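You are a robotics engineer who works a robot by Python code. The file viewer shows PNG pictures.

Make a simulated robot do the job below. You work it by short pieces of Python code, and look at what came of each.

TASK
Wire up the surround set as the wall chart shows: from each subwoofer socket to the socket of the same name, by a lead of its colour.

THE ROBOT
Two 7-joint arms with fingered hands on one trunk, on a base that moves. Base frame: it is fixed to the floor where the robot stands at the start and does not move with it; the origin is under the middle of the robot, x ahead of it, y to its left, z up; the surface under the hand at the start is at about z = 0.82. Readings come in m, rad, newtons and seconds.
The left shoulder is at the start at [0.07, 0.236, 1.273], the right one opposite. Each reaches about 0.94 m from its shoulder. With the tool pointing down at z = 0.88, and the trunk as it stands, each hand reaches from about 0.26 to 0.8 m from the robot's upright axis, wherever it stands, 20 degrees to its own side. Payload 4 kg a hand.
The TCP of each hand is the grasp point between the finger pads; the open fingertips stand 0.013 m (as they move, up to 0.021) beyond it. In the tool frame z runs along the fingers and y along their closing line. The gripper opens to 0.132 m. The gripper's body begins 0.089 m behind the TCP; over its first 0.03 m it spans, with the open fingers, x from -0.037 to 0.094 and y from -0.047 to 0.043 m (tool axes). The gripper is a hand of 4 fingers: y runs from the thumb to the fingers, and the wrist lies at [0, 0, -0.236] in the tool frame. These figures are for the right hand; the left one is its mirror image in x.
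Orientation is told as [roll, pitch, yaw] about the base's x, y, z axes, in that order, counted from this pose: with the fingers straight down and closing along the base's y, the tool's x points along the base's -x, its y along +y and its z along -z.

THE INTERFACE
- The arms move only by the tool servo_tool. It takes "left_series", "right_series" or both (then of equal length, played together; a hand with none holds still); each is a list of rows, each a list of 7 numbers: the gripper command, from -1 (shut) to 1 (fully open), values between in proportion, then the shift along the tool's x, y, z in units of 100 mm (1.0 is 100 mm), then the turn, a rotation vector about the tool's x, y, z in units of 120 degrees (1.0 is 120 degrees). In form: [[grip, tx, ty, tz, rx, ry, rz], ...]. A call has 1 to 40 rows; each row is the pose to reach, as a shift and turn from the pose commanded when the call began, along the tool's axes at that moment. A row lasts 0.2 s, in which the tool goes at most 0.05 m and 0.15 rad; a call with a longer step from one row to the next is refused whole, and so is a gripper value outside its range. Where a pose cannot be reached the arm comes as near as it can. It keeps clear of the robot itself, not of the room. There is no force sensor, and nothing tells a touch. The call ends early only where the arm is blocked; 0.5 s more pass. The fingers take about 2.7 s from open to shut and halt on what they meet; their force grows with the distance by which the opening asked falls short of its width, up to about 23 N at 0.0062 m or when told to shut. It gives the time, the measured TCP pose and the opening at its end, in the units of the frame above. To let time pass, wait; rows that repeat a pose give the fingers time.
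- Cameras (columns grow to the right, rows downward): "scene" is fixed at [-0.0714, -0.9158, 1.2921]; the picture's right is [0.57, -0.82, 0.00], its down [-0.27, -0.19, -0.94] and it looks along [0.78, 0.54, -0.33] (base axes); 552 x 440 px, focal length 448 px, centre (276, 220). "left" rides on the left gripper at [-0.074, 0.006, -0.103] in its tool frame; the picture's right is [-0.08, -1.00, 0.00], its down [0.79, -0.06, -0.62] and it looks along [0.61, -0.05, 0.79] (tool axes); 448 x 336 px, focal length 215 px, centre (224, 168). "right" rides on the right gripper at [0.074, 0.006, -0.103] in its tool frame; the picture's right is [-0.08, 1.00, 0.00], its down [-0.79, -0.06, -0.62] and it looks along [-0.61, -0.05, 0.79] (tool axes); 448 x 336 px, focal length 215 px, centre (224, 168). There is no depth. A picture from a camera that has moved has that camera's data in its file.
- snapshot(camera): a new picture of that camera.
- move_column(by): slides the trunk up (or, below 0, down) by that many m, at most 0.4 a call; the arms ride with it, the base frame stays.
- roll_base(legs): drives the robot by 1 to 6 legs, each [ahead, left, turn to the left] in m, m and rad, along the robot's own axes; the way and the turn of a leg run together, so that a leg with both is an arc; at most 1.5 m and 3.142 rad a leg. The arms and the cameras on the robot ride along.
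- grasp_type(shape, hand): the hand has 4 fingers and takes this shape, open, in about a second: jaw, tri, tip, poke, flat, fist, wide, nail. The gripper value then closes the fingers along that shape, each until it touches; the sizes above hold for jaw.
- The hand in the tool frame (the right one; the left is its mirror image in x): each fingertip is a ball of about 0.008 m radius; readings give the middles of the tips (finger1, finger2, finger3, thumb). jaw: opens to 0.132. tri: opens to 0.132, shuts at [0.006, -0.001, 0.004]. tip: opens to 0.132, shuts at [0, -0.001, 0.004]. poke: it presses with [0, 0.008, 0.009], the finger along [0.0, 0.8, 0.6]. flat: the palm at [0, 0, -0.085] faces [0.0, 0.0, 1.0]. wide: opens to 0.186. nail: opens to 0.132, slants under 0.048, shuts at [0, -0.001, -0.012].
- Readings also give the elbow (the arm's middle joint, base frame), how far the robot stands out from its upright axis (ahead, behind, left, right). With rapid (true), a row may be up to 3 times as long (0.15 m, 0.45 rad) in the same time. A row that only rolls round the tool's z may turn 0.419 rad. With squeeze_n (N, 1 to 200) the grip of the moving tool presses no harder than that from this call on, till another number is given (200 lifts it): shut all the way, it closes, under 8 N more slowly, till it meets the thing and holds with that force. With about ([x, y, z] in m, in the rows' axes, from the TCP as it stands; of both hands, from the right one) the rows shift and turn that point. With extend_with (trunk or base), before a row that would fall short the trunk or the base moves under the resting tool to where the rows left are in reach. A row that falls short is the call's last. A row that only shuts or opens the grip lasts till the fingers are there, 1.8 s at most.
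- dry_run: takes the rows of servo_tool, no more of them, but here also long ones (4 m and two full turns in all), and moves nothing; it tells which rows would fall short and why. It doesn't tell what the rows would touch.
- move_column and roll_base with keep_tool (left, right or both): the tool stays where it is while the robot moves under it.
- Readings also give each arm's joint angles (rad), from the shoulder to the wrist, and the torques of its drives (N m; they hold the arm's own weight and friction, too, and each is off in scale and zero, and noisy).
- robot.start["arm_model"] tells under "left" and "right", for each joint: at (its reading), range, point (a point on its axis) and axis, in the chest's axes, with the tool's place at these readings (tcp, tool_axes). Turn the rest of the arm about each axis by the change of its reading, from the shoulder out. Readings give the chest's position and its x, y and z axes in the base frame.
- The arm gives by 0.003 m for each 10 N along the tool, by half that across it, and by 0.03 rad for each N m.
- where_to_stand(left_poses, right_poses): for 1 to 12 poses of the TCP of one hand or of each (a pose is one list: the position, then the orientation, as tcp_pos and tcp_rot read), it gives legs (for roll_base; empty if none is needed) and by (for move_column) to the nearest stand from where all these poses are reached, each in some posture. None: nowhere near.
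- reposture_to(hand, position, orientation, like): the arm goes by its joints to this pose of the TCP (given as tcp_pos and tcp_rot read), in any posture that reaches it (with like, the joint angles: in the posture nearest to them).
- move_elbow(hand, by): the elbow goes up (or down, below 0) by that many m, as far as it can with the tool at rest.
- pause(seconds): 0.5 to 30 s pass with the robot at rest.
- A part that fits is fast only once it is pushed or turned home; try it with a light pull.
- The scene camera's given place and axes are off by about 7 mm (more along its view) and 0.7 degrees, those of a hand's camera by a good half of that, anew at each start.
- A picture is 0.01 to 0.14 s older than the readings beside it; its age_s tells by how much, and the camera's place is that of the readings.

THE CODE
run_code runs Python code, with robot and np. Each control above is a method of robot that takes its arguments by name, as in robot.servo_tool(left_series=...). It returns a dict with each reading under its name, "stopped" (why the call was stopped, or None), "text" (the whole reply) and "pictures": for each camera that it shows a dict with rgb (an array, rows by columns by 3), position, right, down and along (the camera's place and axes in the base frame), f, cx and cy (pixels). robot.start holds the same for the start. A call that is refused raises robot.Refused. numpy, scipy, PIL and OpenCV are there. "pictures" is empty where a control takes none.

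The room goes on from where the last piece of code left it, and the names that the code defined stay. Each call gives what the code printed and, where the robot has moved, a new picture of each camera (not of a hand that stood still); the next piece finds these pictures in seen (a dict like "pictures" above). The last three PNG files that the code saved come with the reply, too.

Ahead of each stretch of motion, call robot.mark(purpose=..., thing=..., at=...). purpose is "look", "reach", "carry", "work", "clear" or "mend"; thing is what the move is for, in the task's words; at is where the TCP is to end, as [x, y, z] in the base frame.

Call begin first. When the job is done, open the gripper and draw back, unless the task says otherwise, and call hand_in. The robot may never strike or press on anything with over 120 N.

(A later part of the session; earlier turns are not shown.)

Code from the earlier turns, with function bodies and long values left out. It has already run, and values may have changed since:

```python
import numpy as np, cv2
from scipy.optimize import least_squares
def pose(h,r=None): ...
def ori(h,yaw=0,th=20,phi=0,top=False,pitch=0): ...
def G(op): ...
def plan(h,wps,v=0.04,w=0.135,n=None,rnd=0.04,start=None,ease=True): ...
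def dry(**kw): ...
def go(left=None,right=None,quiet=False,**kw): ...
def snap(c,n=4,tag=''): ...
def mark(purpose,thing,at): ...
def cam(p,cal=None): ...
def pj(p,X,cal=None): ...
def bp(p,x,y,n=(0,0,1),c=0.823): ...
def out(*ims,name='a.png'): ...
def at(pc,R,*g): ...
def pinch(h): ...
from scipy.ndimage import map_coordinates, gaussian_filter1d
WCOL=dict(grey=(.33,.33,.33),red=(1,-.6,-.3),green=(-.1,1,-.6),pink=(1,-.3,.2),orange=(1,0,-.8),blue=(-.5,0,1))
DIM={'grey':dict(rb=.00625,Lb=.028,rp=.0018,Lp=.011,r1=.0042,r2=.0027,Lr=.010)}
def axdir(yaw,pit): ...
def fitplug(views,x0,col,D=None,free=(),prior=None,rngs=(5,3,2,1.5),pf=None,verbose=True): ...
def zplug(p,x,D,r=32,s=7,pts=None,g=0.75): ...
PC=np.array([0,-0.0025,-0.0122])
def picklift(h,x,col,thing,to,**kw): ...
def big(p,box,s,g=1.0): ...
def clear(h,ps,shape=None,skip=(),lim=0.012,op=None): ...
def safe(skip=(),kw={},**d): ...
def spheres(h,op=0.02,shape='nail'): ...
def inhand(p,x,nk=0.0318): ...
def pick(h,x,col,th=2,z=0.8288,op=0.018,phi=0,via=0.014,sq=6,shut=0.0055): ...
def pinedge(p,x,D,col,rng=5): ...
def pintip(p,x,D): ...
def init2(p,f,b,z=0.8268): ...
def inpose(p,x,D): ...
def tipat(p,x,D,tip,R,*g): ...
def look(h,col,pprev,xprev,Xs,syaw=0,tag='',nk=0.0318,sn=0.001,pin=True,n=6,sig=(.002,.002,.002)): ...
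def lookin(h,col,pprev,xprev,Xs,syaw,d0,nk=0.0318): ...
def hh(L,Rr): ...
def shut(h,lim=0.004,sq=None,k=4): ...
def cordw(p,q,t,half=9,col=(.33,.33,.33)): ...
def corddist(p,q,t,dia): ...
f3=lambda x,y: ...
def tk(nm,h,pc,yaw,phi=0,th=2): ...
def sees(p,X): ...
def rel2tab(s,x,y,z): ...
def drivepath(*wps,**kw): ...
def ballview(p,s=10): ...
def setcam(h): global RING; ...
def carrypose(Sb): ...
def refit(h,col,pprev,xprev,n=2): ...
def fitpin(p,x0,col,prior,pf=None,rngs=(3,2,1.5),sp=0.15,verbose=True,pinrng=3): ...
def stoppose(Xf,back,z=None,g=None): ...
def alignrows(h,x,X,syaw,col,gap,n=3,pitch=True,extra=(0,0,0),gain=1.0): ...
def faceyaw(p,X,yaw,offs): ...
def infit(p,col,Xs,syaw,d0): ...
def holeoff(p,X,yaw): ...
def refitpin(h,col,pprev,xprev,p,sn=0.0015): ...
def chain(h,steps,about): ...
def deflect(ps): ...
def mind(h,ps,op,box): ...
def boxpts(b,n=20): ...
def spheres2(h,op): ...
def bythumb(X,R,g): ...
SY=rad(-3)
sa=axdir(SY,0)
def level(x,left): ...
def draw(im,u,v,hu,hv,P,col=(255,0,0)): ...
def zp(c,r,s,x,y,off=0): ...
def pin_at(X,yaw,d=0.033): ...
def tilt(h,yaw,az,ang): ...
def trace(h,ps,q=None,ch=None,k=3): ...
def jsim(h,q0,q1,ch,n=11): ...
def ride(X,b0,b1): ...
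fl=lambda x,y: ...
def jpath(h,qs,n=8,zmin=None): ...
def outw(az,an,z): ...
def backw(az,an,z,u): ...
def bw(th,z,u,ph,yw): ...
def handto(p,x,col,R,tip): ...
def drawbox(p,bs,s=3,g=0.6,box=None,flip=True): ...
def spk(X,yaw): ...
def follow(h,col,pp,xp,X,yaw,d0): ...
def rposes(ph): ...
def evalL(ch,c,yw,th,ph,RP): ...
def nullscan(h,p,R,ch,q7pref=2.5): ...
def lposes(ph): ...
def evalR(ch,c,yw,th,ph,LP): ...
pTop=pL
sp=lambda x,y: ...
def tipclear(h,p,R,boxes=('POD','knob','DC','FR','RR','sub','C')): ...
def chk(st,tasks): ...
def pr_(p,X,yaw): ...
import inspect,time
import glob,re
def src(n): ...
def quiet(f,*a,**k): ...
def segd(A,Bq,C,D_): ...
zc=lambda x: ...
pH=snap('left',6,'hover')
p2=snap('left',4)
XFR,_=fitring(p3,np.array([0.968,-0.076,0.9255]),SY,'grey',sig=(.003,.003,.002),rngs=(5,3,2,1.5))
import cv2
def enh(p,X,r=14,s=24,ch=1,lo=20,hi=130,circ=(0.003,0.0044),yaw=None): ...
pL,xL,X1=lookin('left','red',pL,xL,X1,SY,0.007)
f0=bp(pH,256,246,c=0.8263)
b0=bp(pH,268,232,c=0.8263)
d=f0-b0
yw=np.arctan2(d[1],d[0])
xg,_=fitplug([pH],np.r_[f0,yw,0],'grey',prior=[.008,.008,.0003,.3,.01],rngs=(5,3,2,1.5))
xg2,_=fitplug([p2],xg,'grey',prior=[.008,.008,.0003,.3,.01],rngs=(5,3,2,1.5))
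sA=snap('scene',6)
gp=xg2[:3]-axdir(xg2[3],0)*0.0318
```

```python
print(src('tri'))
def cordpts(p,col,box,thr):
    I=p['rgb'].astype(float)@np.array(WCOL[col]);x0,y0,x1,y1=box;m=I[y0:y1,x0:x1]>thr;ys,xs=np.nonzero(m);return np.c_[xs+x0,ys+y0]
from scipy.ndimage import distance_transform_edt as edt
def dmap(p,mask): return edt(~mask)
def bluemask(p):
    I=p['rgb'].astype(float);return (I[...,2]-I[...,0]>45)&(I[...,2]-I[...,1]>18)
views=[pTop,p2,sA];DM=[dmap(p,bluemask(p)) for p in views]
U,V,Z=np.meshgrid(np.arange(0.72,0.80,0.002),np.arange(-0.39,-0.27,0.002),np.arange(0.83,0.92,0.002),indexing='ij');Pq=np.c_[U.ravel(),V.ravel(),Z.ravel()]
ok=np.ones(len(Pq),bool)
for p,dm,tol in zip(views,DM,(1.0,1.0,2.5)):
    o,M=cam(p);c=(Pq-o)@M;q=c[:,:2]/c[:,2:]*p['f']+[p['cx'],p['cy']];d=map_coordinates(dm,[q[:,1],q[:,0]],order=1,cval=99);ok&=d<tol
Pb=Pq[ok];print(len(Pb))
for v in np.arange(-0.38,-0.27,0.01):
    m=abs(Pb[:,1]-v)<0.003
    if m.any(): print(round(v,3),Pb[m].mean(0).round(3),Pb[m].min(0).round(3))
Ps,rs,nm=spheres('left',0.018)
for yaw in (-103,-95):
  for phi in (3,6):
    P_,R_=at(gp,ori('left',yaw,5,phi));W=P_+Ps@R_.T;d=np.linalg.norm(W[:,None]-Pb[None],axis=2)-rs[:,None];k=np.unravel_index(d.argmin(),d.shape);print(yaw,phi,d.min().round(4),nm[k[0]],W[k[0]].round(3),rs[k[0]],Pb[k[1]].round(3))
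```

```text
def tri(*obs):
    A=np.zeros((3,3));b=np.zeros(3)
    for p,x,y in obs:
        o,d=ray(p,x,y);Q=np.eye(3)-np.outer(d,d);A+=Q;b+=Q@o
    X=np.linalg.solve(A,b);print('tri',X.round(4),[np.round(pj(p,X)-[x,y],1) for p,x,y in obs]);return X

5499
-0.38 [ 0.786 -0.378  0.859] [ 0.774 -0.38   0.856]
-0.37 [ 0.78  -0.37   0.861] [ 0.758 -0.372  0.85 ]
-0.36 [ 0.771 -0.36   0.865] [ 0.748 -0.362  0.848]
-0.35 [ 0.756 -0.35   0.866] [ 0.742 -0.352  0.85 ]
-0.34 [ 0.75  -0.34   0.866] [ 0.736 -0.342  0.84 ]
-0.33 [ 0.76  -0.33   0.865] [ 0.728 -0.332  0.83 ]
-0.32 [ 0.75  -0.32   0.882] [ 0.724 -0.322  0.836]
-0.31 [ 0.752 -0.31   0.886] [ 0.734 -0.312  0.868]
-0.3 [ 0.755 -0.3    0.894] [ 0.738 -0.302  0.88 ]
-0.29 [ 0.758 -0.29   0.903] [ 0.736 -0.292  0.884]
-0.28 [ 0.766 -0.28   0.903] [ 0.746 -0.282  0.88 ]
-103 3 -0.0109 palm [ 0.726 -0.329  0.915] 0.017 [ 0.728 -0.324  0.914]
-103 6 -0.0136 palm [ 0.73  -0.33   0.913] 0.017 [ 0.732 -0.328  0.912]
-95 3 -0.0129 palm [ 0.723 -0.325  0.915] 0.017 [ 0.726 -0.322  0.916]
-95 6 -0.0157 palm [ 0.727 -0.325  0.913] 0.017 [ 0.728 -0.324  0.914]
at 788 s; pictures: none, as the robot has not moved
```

```python
from scipy.interpolate import CubicSpline
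def cline(p,box):
    m=bluemask(p);mm=np.zeros_like(m);x0,y0,x1,y1=box;mm[y0:y1,x0:x1]=m[y0:y1,x0:x1];return edt(~mm)-edt(mm)
C0=np.array([[0.762,-0.364,0.865],[0.751,-0.356,0.866],[0.748,-0.34,0.869],[0.756,-0.318,0.883],[0.765,-0.298,0.897],[0.775,-0.278,0.906]])
ts=np.linspace(0,5,40)
Ds=[cline(p,(0,0,p['rgb'].shape[1],p['rgb'].shape[0])) for p in (pTop,p2)]
def res(z):
    C=z.reshape(-1,3);W=CubicSpline(np.arange(6),C)(ts);r=[]
    for p,dm in zip((pTop,p2),Ds):
        q=np.array([pj(p,w) for w in W]);r.append(np.clip(map_coordinates(dm,[q[:,1],q[:,0]],order=1)+1.2,0,None))
    return np.r_[np.concatenate(r),((C-C0)/0.005).ravel()]
Cb=least_squares(res,C0.ravel(),x_scale=0.001,diff_step=1e-4).x.reshape(-1,3);print(Cb.round(4));Wb=CubicSpline(np.arange(6),Cb)(ts)
def dots(p,W,X,r,s):
    c=pj(p,X);x0,y0=max(int(c[0])-r,0),max(int(c[1])-r,0);I=cv2.resize(p['rgb'][y0:y0+2*r,x0:x0+2*r],None,fx=s,fy=s,interpolation=cv2.INTER_CUBIC).copy()
    for w in W:
        q=pj(p,w);cv2.circle(I,(int((q[0]-x0+.5)*s),int((q[1]-y0+.5)*s)),2,(255,255,0),-1)
    return I
out(*[dots(p,Wb,Wb[15],36,7) for p in (pTop,p2,sA)])
for yaw in (-110,-103,-95):
  for th in (5,0):
    P_,R_=at(gp,ori('left',yaw,th,3));W=P_+Ps@R_.T;d=np.linalg.norm(W[:,None]-Wb[None],axis=2)-rs[:,None]-0.002;k=np.unravel_index(d.argmin(),d.shape);print(yaw,th,d.min().round(4),nm[k[0]],W[k[0]].round(3),rs[k[0]],Wb[k[1]].round(3))
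print([(Ps[i].round(3).tolist(),rs[i]) for i in range(len(nm)) if nm[i]=='thumb'])
```

```text
[[ 0.762  -0.364   0.865 ]
 [ 0.7511 -0.3561  0.8661]
 [ 0.7478 -0.3397  0.8685]
 [ 0.754  -0.3164  0.8807]
 [ 0.7634 -0.2963  0.8951]
 [ 0.7723 -0.2764  0.9037]]
-110 5 0.0009 thumb [ 0.738 -0.361  0.866] 0.0115 [ 0.75  -0.354  0.866]
-110 0 0.0035 thumb [ 0.736 -0.365  0.866] 0.0115 [ 0.751 -0.356  0.866]
-103 5 -0.0028 thumb [ 0.739 -0.355  0.866] 0.0115 [ 0.749 -0.352  0.866]
-103 0 -0.0008 thumb [ 0.738 -0.359  0.866] 0.0115 [ 0.75  -0.354  0.866]
-95 5 -0.005 thumb [ 0.74  -0.348  0.866] 0.0115 [ 0.748 -0.346  0.867]
-95 0 -0.0041 thumb [ 0.739 -0.352  0.866] 0.0115 [ 0.749 -0.35   0.866]
[([-0.0, -0.039, -0.023], np.float64(0.0115)), ([-0.0, -0.043, -0.033], np.float64(0.0115)), ([-0.0, -0.047, -0.042], np.float64(0.0115)), ([-0.0, -0.051, -0.052], np.float64(0.0115)), ([-0.0, -0.045, -0.065], np.float64(0.0115)), ([-0.0, -0.039, -0.077], np.float64(0.0115)), ([-0.0, -0.033, -0.09], np.float64(0.0115))]
at 788 s; pictures: a.png
```

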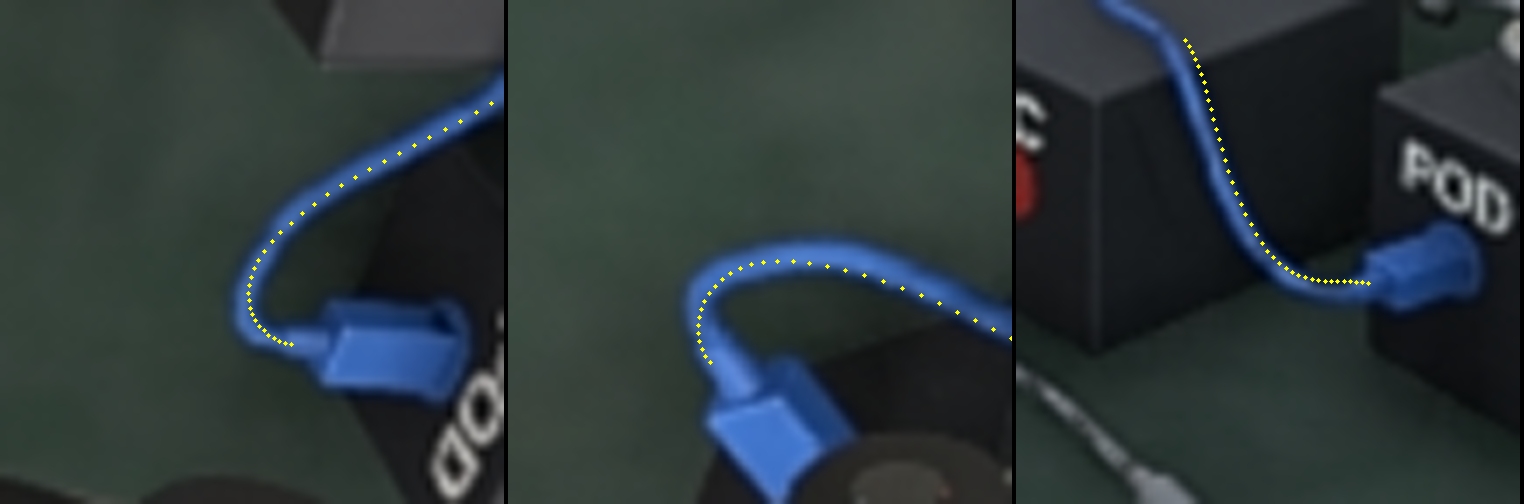

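```python
p,R=pose('left');g0=G(0.021)
Rh=ori('left',-104,3,3)
L0=[(p,R,g0)]
Lr=plan('left',[(p-R[:,2]*0.03+np.array([-0.002,0,0]),R,g0),(p-R[:,2]*0.125+np.array([-0.004,0.008,0]),R,g0),at((0.70,-0.335,0.955),ori('left',-98,3,3),G(0.018)),at(gp+[0,0,0.03],Rh,G(0.018))],v=0.036,rnd=0.05)
L=L0+[(a,b,g0 if i<6 else max(c,G(0.018))) for i,(a,b,c) in enumerate(Lr)]
print(len(L),[round(x[2],2) for x in L]);o=trace('left',L);print(hh(L,[pose('right')]));print(clear('left',L,lim=0.015),dry(left=L)[:40])
print(np.array([x[0]+x[1]@PC for x in L]).round(3))
```

```text
22 [-0.68, -0.68, -0.68, -0.68, -0.68, -0.68, -0.68, -0.69, -0.7, -0.7, -0.7, -0.71, -0.71, -0.71, -0.72, -0.72, -0.72, -0.73, -0.73, -0.73, -0.73, -0.73]
max err 0.0001 min margin 0.05 elbows [[0.67, -0.02, 1.24], [0.66, -0.01, 1.3], [0.64, -0.0, 1.33], [0.64, 0.0, 1.32], [0.65, -0.0, 1.32], [0.66, -0.02, 1.32], [0.68, -0.05, 1.3], [0.69, -0.07, 1.25], [0.69, -0.07, 1.25]] q [ 1.73  0.71 -1.97  2.06 -1.21  0.02 -0.18]
hands apart 0.263 at row 18 (housing-spare)
0.2626141853856395
left 22 rows; near: sub-palm 13mm@0
True every row is in reach
left fingertips at
[[ 0.929 -0.126  0.872]
 [ 0.926 -0.129  0.89 ]
 [ 0.92  -0.132  0.924]
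 [ 0.915 -0.135  0.958]
 [ 0.904 -0.144  0.982]
 [ 0.893 -0.154  0.988]
 [ 0.878 -0.167  0.989]
 [ 0.862 -0.182  0.986]
 [ 0.846 -0.197  0.983]
 [ 0.83  -0.211  0.98 ]
 [ 0.814 -0.226  0.977]
 [ 0.799 -0.241  0.974]
 [ 0.783 -0.256  0.971]
 [ 0.767 -0.272  0.968]
 [ 0.751 -0.287  0.965]
 [ 0.735 -0.302  0.962]
 [ 0.72  -0.316  0.957]
 [ 0.708 -0.327  0.948]
 [ 0.698 -0.338  0.926]
 [ 0.693 -0.343  0.893]
 [ 0.69  -0.346  0.869]
 [ 0.689 -0.347  0.859]]
at 788 s; pictures: scene
```

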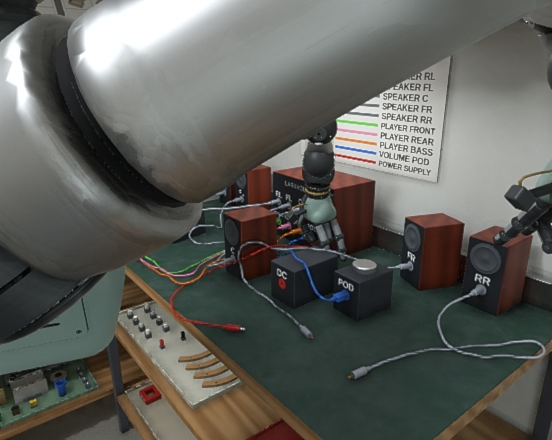

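```python
L=L0+[(a,b,g0) for a,b,c in plan('left',[(p-R[:,2]*0.03+np.array([-0.002,0,0]),R),(p-R[:,2]*0.115+np.array([-0.004,0.008,0]),R)],v=0.028)]
mark('clear','red plug in subwoofer DC',L[-1][0]);safe(left=L)
pl=snap('left',6);sA=snap('scene',6);out(big(pl,(0,0,448,336),2),big(sA,(120,180,400,390),3.2)[::-1,::-1].copy())
```

```text
left 7 rows; near: 
t 790.5 rows 7 err mm [-0.6  1.  -0.8] deg [0.   0.11 0.  ]
left tcp [ 0.9114 -0.1361  0.9713] z [ 0.126  0.166 -0.978] y [-0.021 -0.985 -0.17 ] open 0.0203 q [ 2.08  0.86 -2.22  1.5  -1.39  0.14  0.85] elbow [ 0.65 -0.02  1.33]
at 790 s; pictures: scene, left, a.png
```

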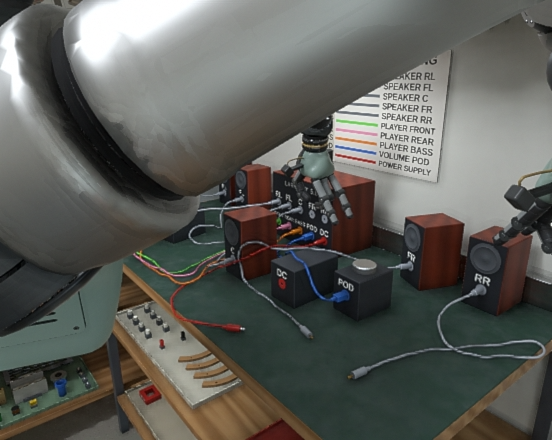

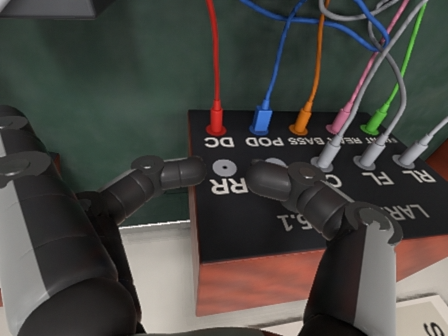

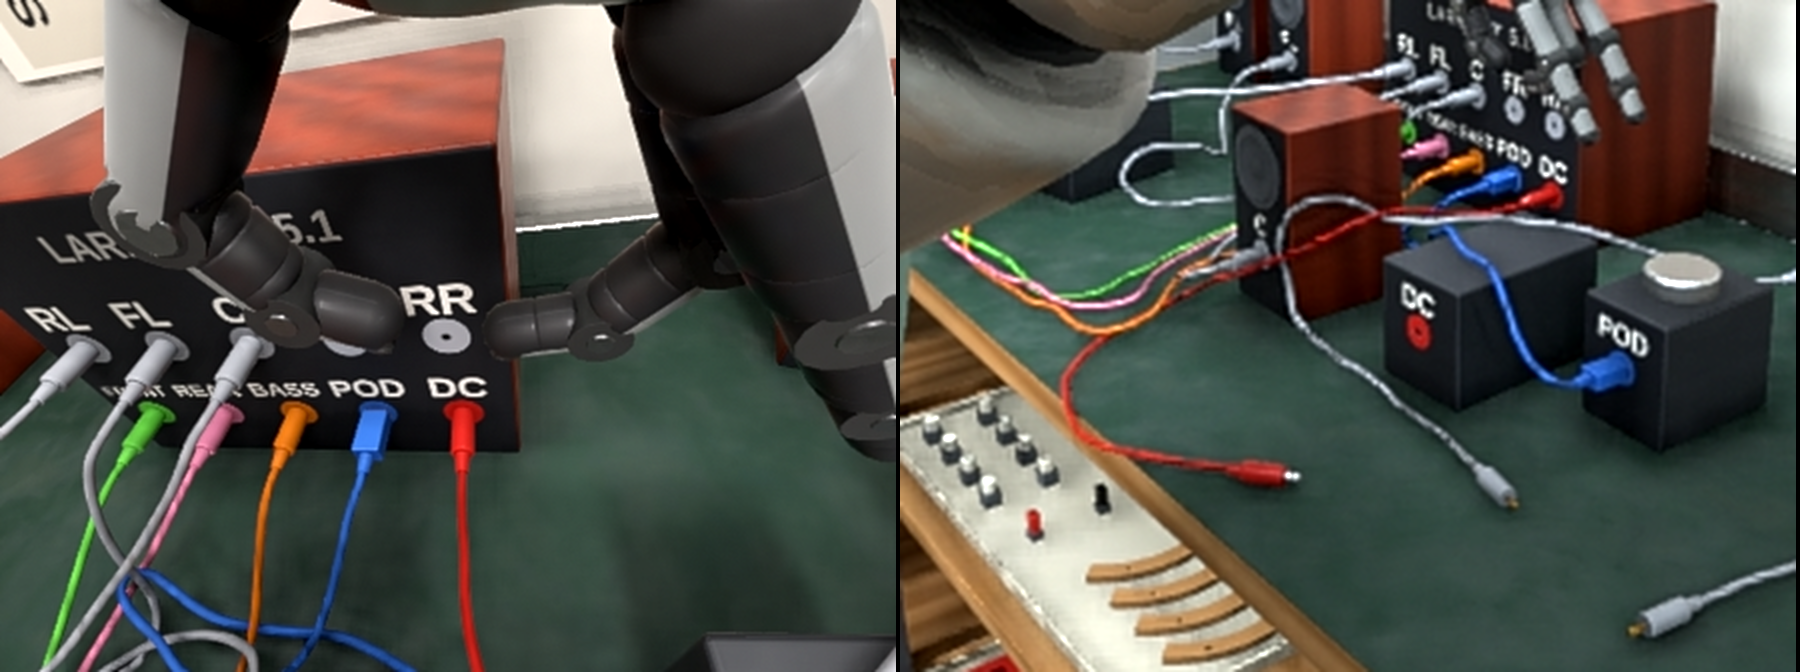

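```python
L=plan('left',[at((0.70,-0.335,0.96),ori('left',-98,3,3),G(0.018)),at(gp+[0,0,0.03],Rh,G(0.018))],v=0.036,rnd=0.05)
mark('reach','grey lead of speaker FR',L[-1][0]);safe(left=L)
time.sleep(.4);pH=snap('left',6,'hover')
xr,_=fitplug([pH],xg2,'grey',prior=[.005,.005,.0003,.1,.01],rngs=(6,4,2,1.5));print(((xr-xg2)[:3]*1e3).round(1),pinch('left'))
out(zplug(pH,xr,DIM['grey'],45,7))
```

```text
left 17 rows; near: 
t 794.2 rows 17 err mm [-5.  -1.3  1.7] deg [ 0.4   0.11 -0.1 ]
left tcp [ 0.6804 -0.3485  0.8485] z [-0.065 -0.031 -0.997] y [-0.968  0.243  0.056] open 0.0183 q [ 1.88  0.65 -2.19  2.09 -1.04  0.07 -0.14] elbow [ 0.69 -0.09  1.3 ]
plug front [ 0.684  -0.3814  0.8263] yaw,pitch [-103.    -0.1] sd mm [0.14 0.35 0.29] [0.3 0.6] n [71] mad [0.11] {}
[ 2.5 -3.   0.1] [ 0.6836 -0.3487  0.8605]
at 794 s; pictures: scene, left, a.png
```

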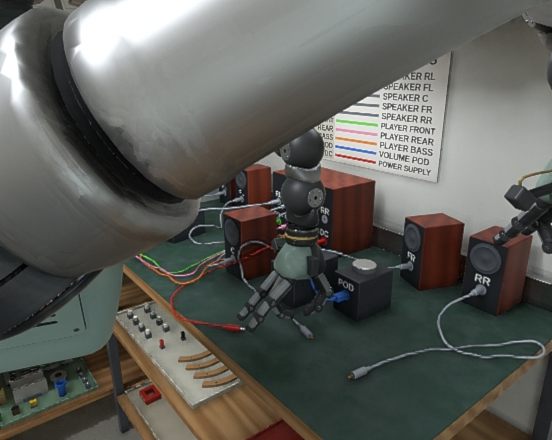

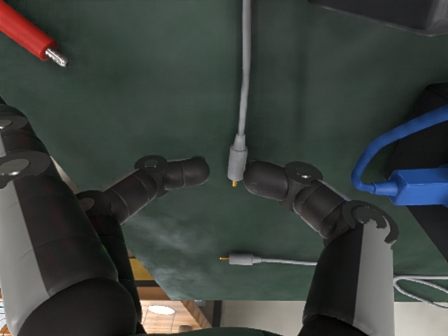

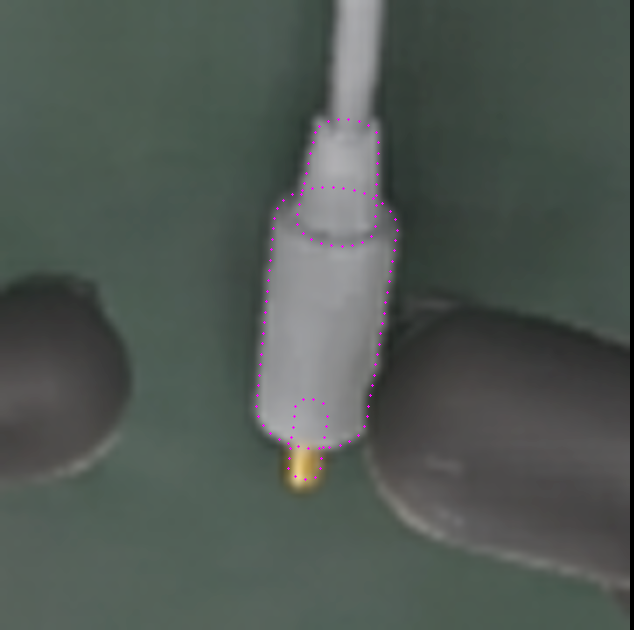

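```python
gp=xr[:3]-axdir(xr[3],0)*0.0318;gp[2]=0.8288;Rg=ori('left',np.degrees(xr[3]),3,3)
L=plan('left',[at(gp+[0,0,0.014],Rg,G(0.018))],n=2);go(left=L,quiet=True);time.sleep(.4);pH2=snap('left',4,'hover')
xr,_=fitplug([pH2],xr,'grey',prior=[.003,.003,.0003,.1,.01],rngs=(4,2,1.5));gp=xr[:3]-axdir(xr[3],0)*0.0318
e=pinch('left')-gp;print(e.round(4))
if np.linalg.norm(e[:2])<0.0035:
    pL,xL=picklift('left',xr,'grey','grey lead of speaker FR',XFR-sa*0.05,th=3,phi=3,op=0.018,via=0.008);print(inhand(pL,xL),np.degrees(xL[3:5]))
```

```text
plug front [ 0.6855 -0.3813  0.8264] yaw,pitch [-103.    -0.1] sd mm [0.11 0.34 0.27] [0.3 0.5] n [96] mad [0.12] {}
[ 0.0001 -0.0006  0.0184]
left 2 rows; near: bench-tip -1mm@1, bench-spare 4mm@1, bench-thumb 6mm@1
closed 0.0001 [[-0.0229, 0.0953, -0.0057], [0.0006, 0.0057, -0.0107], [0.0234, 0.0956, -0.006], [-0.0002, -0.0113, -0.0122]] [ 0.6936 -0.3519  0.8316]
plug front [ 0.6866 -0.3886  0.8269] yaw,pitch [-102.5   -0.2] sd mm [0.18 0.68 0.45] [0.6 0.6] n [61] mad [0.21] {}
plug front [ 0.6883 -0.3837  0.8471] yaw,pitch [-102.6   -0.7] sd mm [0.22 0.95 0.71] [0.6 2.6] n [60] mad [0.19] {}
open 0.0001 in-hand shift mm [0.1 1.4 1.4]
(array([ 2.6, -4.8, -8.9]), array([-0.1,  3.6])) [-102.5722   -0.6823]
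at 798 s; pictures: scene, left, a.png
```

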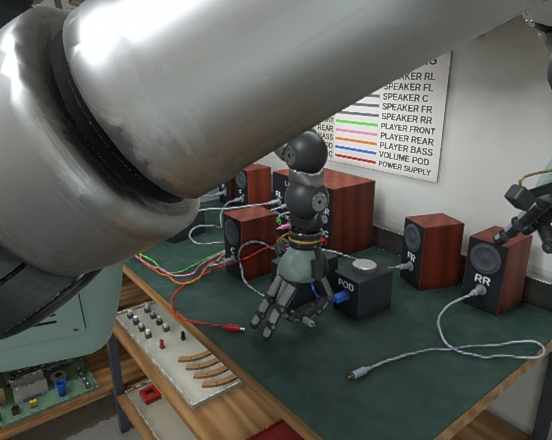

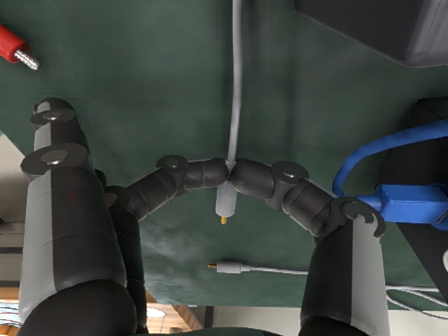

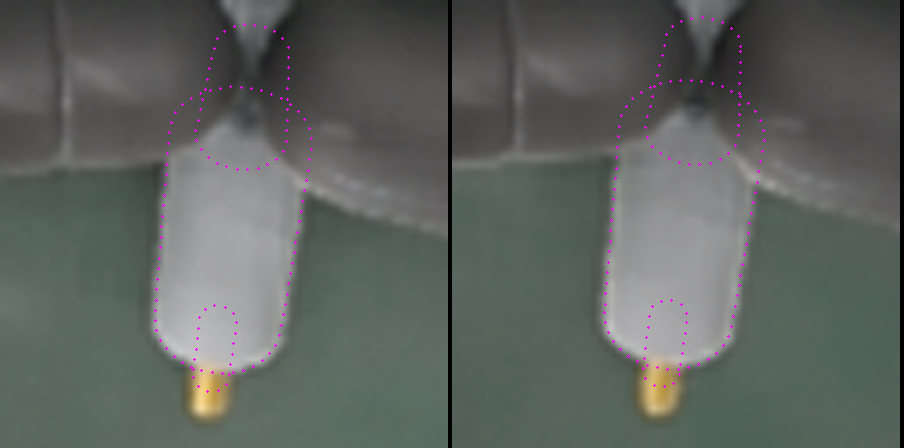

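```python
pL,xL=refitpin('left','grey',pL,xL,pL);out(zplug(pL,xL,DIM['grey'],32,8),name='b.png')
L=plan('left',[at((0.665,-0.44,0.91),ori('left',-100,3,3)),at((0.68,-0.50,1.02),ori('left',-85,8,0))],v=0.025,rnd=0.05)
o=trace('left',L)
if hh(L,[pose('right')])>0.035:
    mark('carry','grey lead of speaker FR',XFR-sa*0.05);safe(left=L,kw=dict(squeeze_n=11))
    time.sleep(.4);p2=snap('left',4);sA=snap('scene',6);out(big(p2,(0,0,448,336),2),big(sA,(120,150,420,390),3)[::-1,::-1].copy())
```

```text
plug front [ 0.6888 -0.3808  0.85  ] yaw,pitch [-102.9    9.9] sd mm [0.16 0.81 0.57] [0.5 0.9] n [63] mad [0.13] {}
  body only: pitch 1.8 z 0.8482; pin edge strength 39
in hand [-0.  -5.  -6.1] [ 0.9 -7. ]
max err 0.0000 min margin 0.27 elbows [[0.69, -0.08, 1.25], [0.7, -0.13, 1.29], [0.69, -0.16, 1.33], [0.68, -0.17, 1.37], [0.67, -0.18, 1.38]] q [ 2.09  0.37 -1.9   1.96 -1.13  0.34  0.44]
hands apart 0.141 at row 11 (palm-spare)
left 12 rows; near: 
t 801.6 rows 12 err mm [ 1.7  0.6 -0.9] deg [0.06 0.4  0.04]
left tcp [ 0.6793 -0.5013  1.007 ] z [ 0.005 -0.138 -0.99 ] y [-0.996 -0.088  0.007] open 0.0 q [ 2.06  0.39 -1.86  1.96 -1.17  0.33  0.43] elbow [ 0.67 -0.17  1.37]
at 802 s; pictures: scene, left, b.png, a.png
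```

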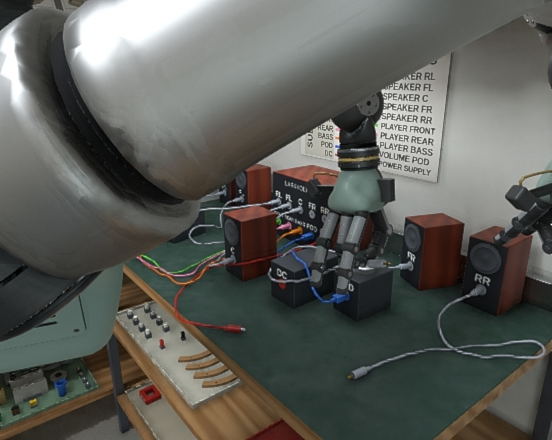

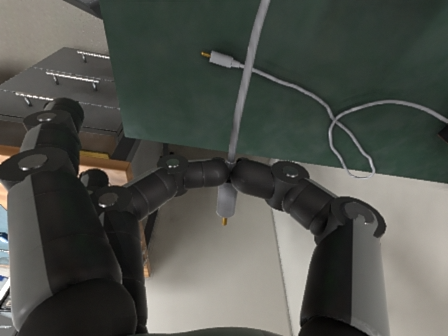

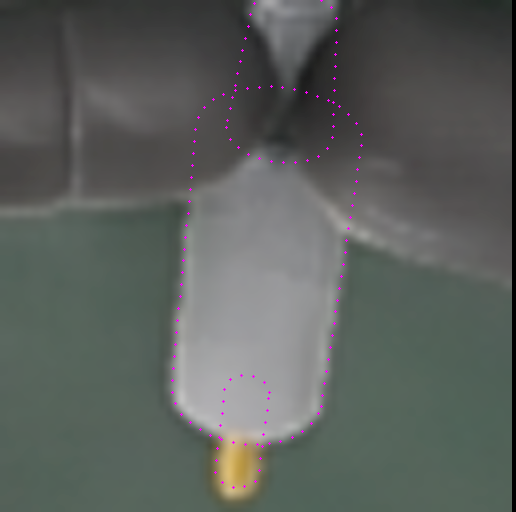

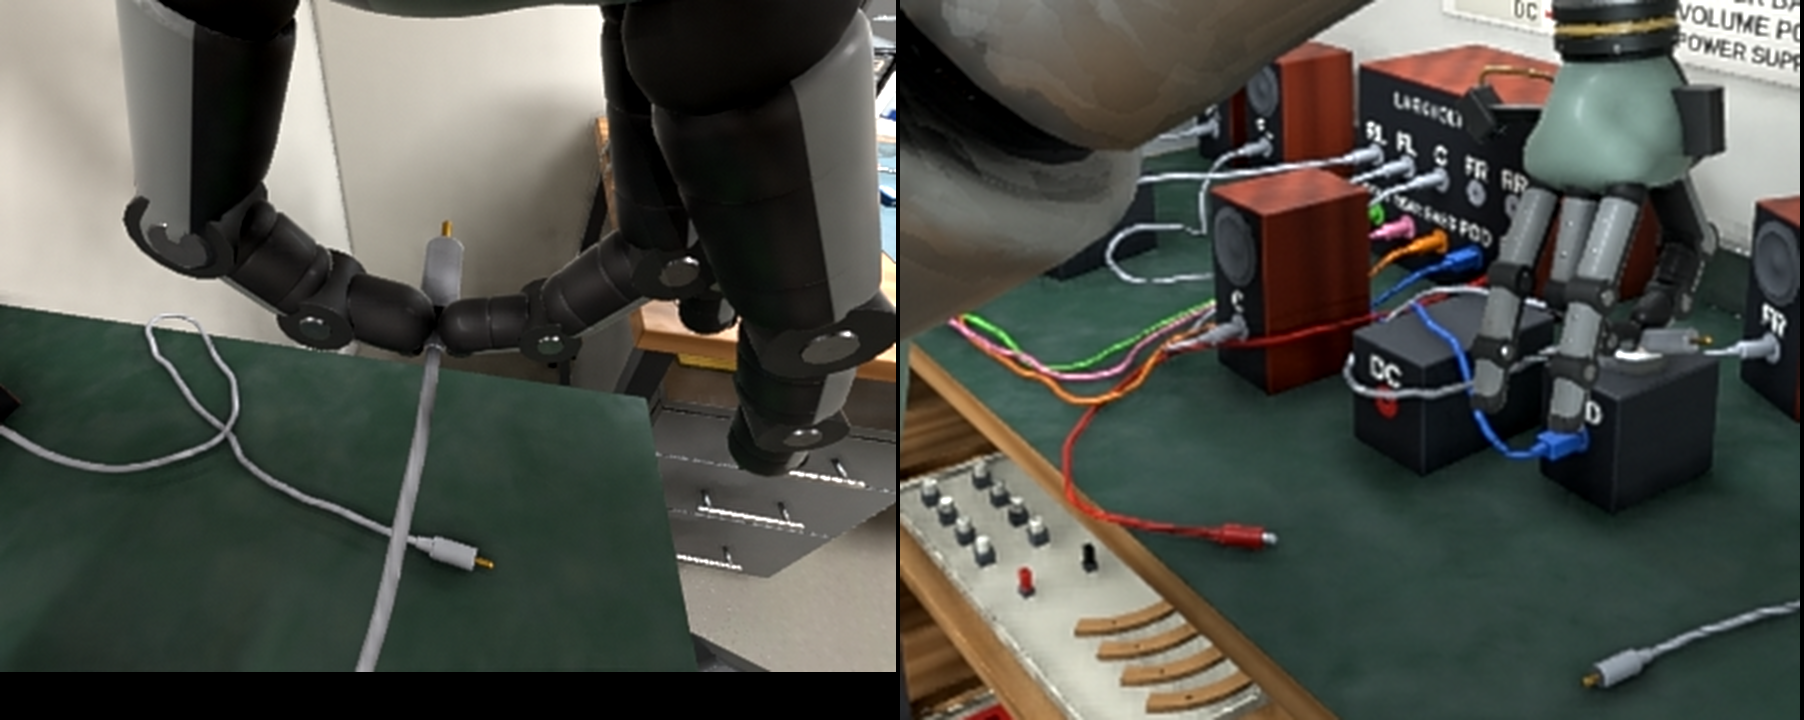

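```python
L=plan('left',[at((0.72,-0.46,1.11),ori('left',-58,15,0)),at((0.82,-0.32,1.14),ori('left',-15,20,0))],v=0.03,rnd=0.06)
o=trace('left',L);print(max(x[3][3] for x in o))
if hh(L,[pose('right')])>0.035:
    safe(left=L)
    time.sleep(.4);p2=snap('left',4);sA=snap('scene',6);out(big(p2,(0,0,448,336),2),big(sA,(120,120,420,360),3)[::-1,::-1].copy())
```

```text
max err 0.0001 min margin 0.13 elbows [[0.67, -0.17, 1.38], [0.65, -0.11, 1.41], [0.63, -0.07, 1.42], [0.61, -0.04, 1.42], [0.61, -0.03, 1.42]] q [ 2.4   0.75 -2.04  1.95 -1.34  0.27  1.18]
2.019541798693387
hands apart 0.148 at row 0 (thumb-spare)
left 12 rows; near: 
t 804.5 rows 12 err mm [-1.2  1.1  0.1] deg [-0.11 -0.2  -0.02]
left tcp [ 0.8222 -0.3224  1.1286] z [ 0.334 -0.09  -0.938] y [-0.259 -0.966  0.001] open 0.0 q [ 2.45  0.76 -2.09  1.97 -1.31  0.28  1.2 ] elbow [ 0.6  -0.03  1.42]
at 805 s; pictures: scene, left, a.png
```

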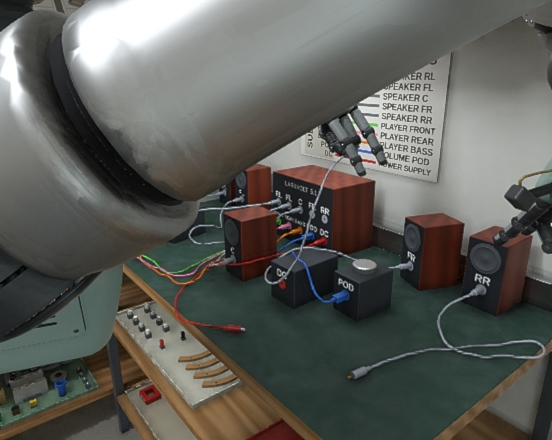

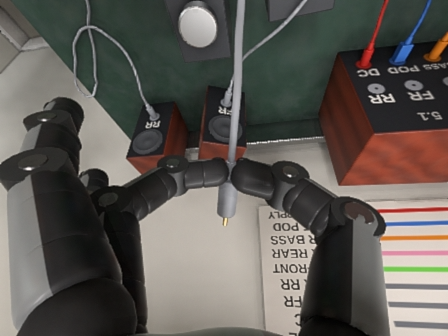

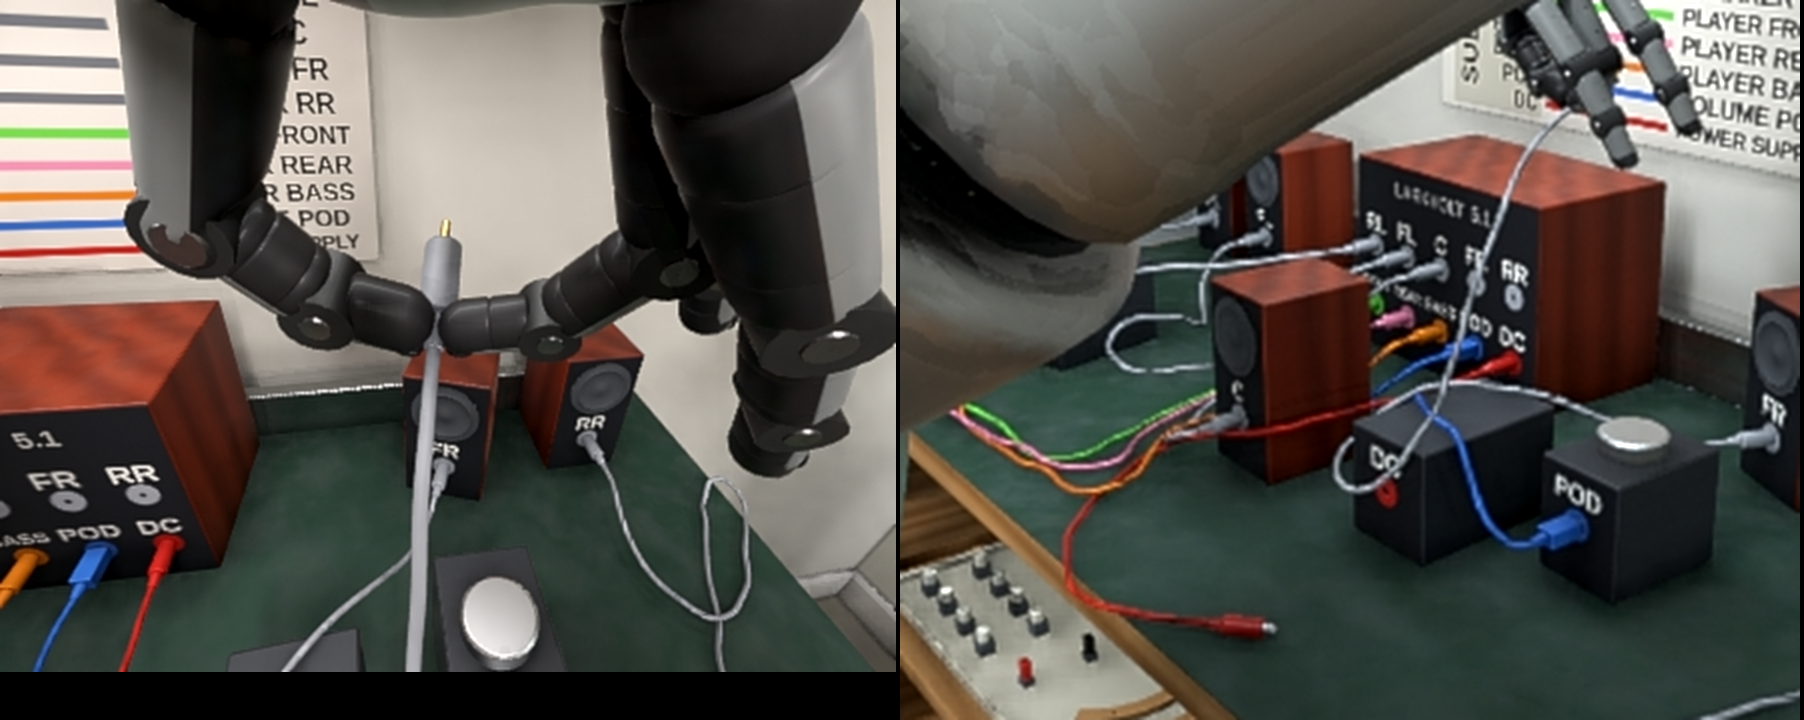

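```python
L=plan('left',[at((0.84,-0.15,1.16),ori('left',-3,16,-3)),at((0.895,-0.09,1.06),ori('left',-3,4,-8))],v=0.03,rnd=0.06)
o=trace('left',L);print(max(x[3][3] for x in o))
safe(left=L)
time.sleep(.4);p2=snap('left',4);sA=snap('scene',6);out(big(p2,(0,0,448,336),2),big(sA,(120,120,420,360),3)[::-1,::-1].copy())
```

```text
max err 0.0001 min margin 0.00 elbows [[0.6, -0.02, 1.41], [0.58, 0.02, 1.4], [0.57, 0.03, 1.4], [0.6, 0.01, 1.39], [0.61, -0.01, 1.38]] q [ 2.37  0.83 -2.48  1.47 -1.41  0.38  0.68]
1.9488046036890028
left 12 rows; near: shelf-wrist -5mm@8
Traceback (most recent call last):
  File "code544", line 3, in <module>
    safe(left=L)
    ~~~~^^^^^^^^
RuntimeError: NOT MOVED
at 805 s; pictures: scene
```

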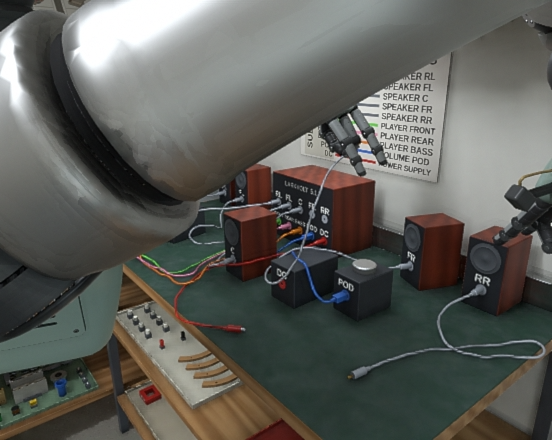

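```python
L=plan('left',[at((0.825,-0.155,1.125),ori('left',-3,21,-2)),at((0.885,-0.095,1.02),ori('left',-3,9,-6))],v=0.03,rnd=0.06)
o=trace('left',L);print(max(x[3][3] for x in o),[round(x[1],2) for x in o]);clear('left',L,lim=0.04)
safe(left=L)
time.sleep(.4);p2=snap('left',4);sA=snap('scene',6);out(big(p2,(0,0,448,336),2),big(sA,(120,120,420,360),3)[::-1,::-1].copy())
```

```text
max err 0.0001 min margin 0.00 elbows [[0.6, -0.02, 1.41], [0.58, 0.04, 1.38], [0.56, 0.06, 1.36], [0.6, 0.05, 1.33], [0.61, 0.04, 1.33]] q [ 2.24  1.03 -2.25  1.62 -1.43  0.14  0.75]
2.0203272214933774 [np.float64(0.11), np.float64(0.08), np.float64(0.04), np.float64(0.01), np.float64(0.0), np.float64(0.05), np.float64(0.0), np.float64(0.04), np.float64(0.01), np.float64(0.0), np.float64(0.04), np.float64(0.04)]
left 12 rows; near: 
left 12 rows; near: 
t 808.1 rows 12 err mm [ 0.9 -1.4  2.3] deg [-0.13 -0.27 -0.07]
left tcp [ 0.8878 -0.0977  1.0101] z [ 0.166  0.092 -0.982] y [-0.053 -0.993 -0.102] open 0.0 q [ 2.36  0.99 -2.42  1.66 -1.33  0.2   0.79] elbow [0.6  0.04 1.36]
at 808 s; pictures: scene, left, a.png
```

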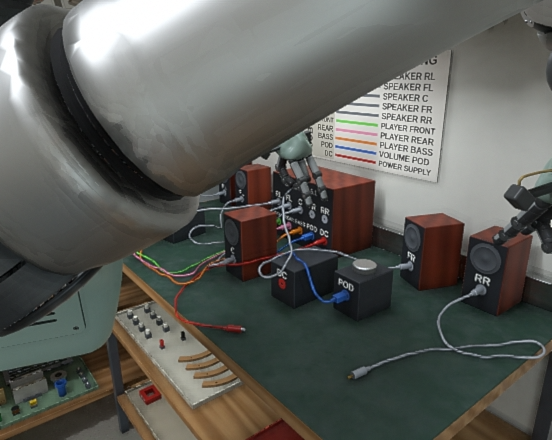

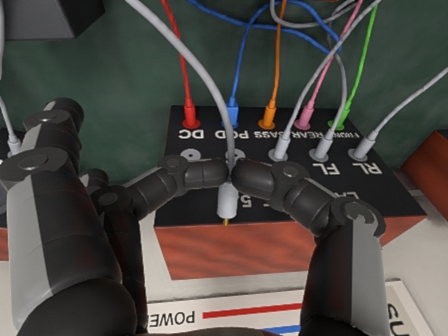

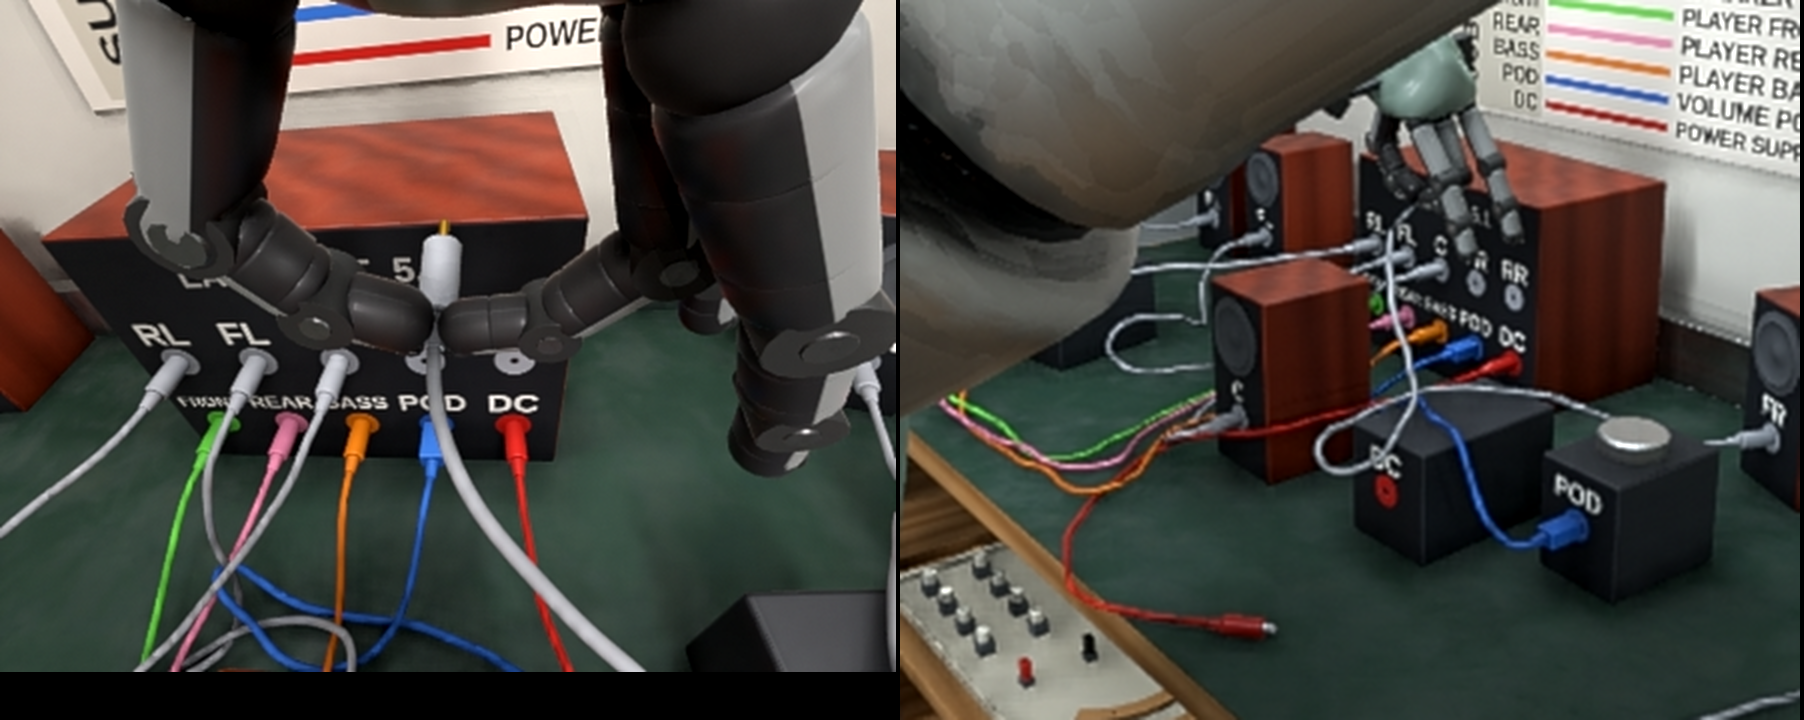

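```python
pL,xL=refitpin('left','grey',pL,xL,p2);out(zplug(pL,xL,DIM['grey'],32,8),name='b.png')
Rg=ori('left',-3,-2,-10);g=handto(pL,xL,'grey',Rg,XFR-sa*0.012+[0,0,0.001])
L=plan('left',[(g[0]-sa*0.006+[0,-0.002,0.035],Rg),g],v=0.022,rnd=0.03);o=trace('left',L);print(g[0]+Rg@PC)
safe(left=L)
pL,xL,X1=look('left','grey',pL,xL,XFR,syaw=SY);print(pr_(pL,X1,SY),np.degrees(xL[3:5]))
out(zplug(pL,xL,DIM['grey'],40,8),big(snap('scene',6),(220,150,400,330),3.5)[::-1,::-1].copy())
```

```text
plug front [ 0.9199 -0.098   1.0277] yaw,pitch [-4.2 18.2] sd mm [0.96 0.13 0.49] [0.7 0.9] n [69] mad [0.17] {}
  body only: pitch 18.8 z 1.0278; pin edge strength 8
in hand [ 3.1 -2.9 -7. ] [-0.7 -8.9]
max err 0.0001 min margin 0.00 elbows [[0.62, 0.04, 1.32], [0.65, -0.01, 1.31], [0.66, -0.02, 1.28], [0.66, -0.02, 1.28]] q [ 1.89  0.86 -2.17  1.23 -1.43  0.19  0.58]
[ 0.9096 -0.0742  0.9268]
left 7 rows; near: 
t 809.9 rows 7 err mm [-0.5 -0.7 -2. ] deg [ 0.03  0.26 -0.21]
left tcp [ 0.9087 -0.0752  0.9124] z [-0.03   0.176 -0.984] y [-0.056 -0.983 -0.174] open 0.0 q [ 2.01  0.81 -2.42  1.29 -1.3   0.31  0.65] elbow [ 0.66 -0.03  1.31]
plug front [ 0.945  -0.073   0.9236] yaw,pitch [-3.2  7.4] sd mm [0.72 0.17 0.56] [0.8 0.9] n [54] mad [0.19] {}
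  body only: pitch 6.2 z 0.9232; pin edge strength 19
Traceback (most recent call last):
  File "code546", line 5, in <module>
    pL,xL,X1=look('left','grey',pL,xL,XFR,syaw=SY);print(pr_(pL,X1,SY),np.degrees(xL[3:5]))
             ~~~~^^^^^^^^^^^^^^^^^^^^^^^^^^^^^^^^^
  File "code172", line 9, in look
    X,e=fitring(p,Xs,syaw,col,excl=hulls(p,x,D)+balls(p),rngs=(6,4,2,1.5),sig=sig)
        ~~~~~~~^^^^^^^^^^^^^^^^^^^^^^^^^^^^^^^^^^^^^^^^^^^^^^^^^^^^^^^^^^^^^^^^^^^
ValueError: operands could not be broadcast together with shapes (72,1) (50,3)
at 810 s; pictures: scene, left, b.png
```

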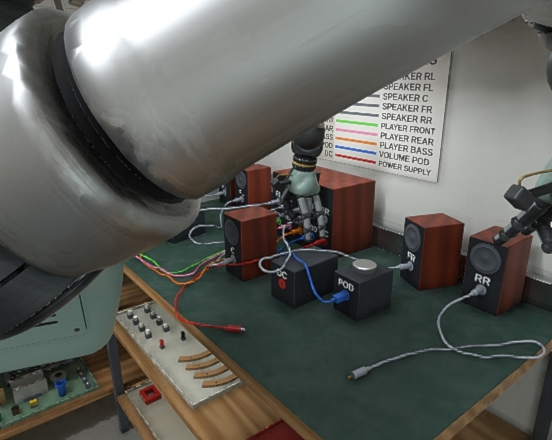

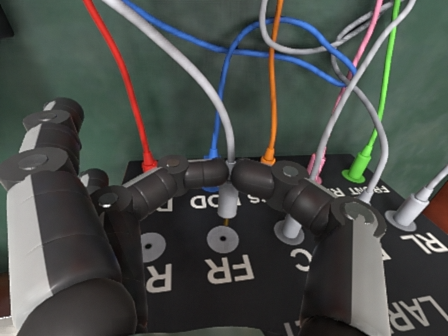

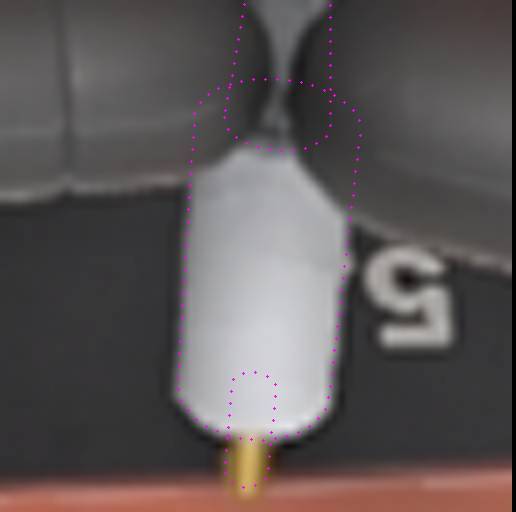

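```python
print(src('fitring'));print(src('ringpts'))
import builtins,types,dis
mine=['U','V','Z','W','Ps','rs','nm','ts','res','C0','Cb','Wb','Ds','DM','Pq','Pb','ok','views','Q','X','d','k','e','g','o','n','p','R','L','SC','ch','items','last','zc','f0','b0','yw','D1','D2','Ls','pr','pl','pc','gp','Rg','Rh','g0','L0','Lr','w1','x2','p2','p3','p4','p5','p6','p7','p8','src','quiet','enh','dots','cline','dmap','segd']
def gl(c):
    s=set(i.argval for i in dis.get_instructions(c) if i.opname in('LOAD_GLOBAL',))
    for k_ in c.co_consts:
        if isinstance(k_,types.CodeType): s|=gl(k_)
    return s
for nme,f in list(globals().items()):
    if isinstance(f,types.FunctionType) and f.__globals__ is globals():
        u_=gl(f.__code__)&set(mine)
        if u_: print(nme,u_)
```

```text
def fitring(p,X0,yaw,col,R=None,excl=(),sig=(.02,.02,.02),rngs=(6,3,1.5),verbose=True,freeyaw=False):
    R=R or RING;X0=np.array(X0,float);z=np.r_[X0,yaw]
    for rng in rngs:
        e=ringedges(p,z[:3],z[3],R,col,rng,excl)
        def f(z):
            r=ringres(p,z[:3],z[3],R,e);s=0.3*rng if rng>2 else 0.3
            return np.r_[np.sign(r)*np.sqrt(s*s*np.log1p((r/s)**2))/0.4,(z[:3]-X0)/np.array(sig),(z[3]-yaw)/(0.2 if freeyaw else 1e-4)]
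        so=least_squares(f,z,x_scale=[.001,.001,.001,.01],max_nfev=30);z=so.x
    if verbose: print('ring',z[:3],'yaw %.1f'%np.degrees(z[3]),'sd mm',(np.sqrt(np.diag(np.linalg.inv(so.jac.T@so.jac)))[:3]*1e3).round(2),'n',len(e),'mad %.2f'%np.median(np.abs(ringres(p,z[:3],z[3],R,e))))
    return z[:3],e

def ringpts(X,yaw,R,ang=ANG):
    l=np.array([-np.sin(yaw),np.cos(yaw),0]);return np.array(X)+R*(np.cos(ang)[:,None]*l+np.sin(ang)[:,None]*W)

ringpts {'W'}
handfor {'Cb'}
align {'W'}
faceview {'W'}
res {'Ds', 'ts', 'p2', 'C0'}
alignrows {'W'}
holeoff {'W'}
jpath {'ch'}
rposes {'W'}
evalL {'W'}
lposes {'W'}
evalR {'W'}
at 810 s; pictures: none, as the robot has not moved
```

```python
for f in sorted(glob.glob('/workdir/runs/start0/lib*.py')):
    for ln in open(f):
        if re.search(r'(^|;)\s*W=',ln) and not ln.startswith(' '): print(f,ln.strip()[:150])
W=np.array([0,0,1.])
pL,xL,X1=look('left','grey',pL,xL,XFR,syaw=SY);print(pr_(pL,X1,SY),np.degrees(xL[3:5]))
out(zplug(pL,xL,DIM['grey'],40,8),big(snap('scene',6),(220,150,400,330),3.5)[::-1,::-1].copy())
```

```text
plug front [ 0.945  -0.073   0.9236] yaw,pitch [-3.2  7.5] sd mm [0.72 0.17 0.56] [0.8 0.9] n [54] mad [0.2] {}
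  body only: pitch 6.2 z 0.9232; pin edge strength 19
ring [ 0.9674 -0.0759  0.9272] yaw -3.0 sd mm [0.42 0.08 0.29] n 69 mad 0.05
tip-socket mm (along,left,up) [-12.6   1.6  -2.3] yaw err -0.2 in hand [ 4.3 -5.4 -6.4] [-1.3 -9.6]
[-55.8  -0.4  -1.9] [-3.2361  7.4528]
at 810 s; pictures: a.png
```

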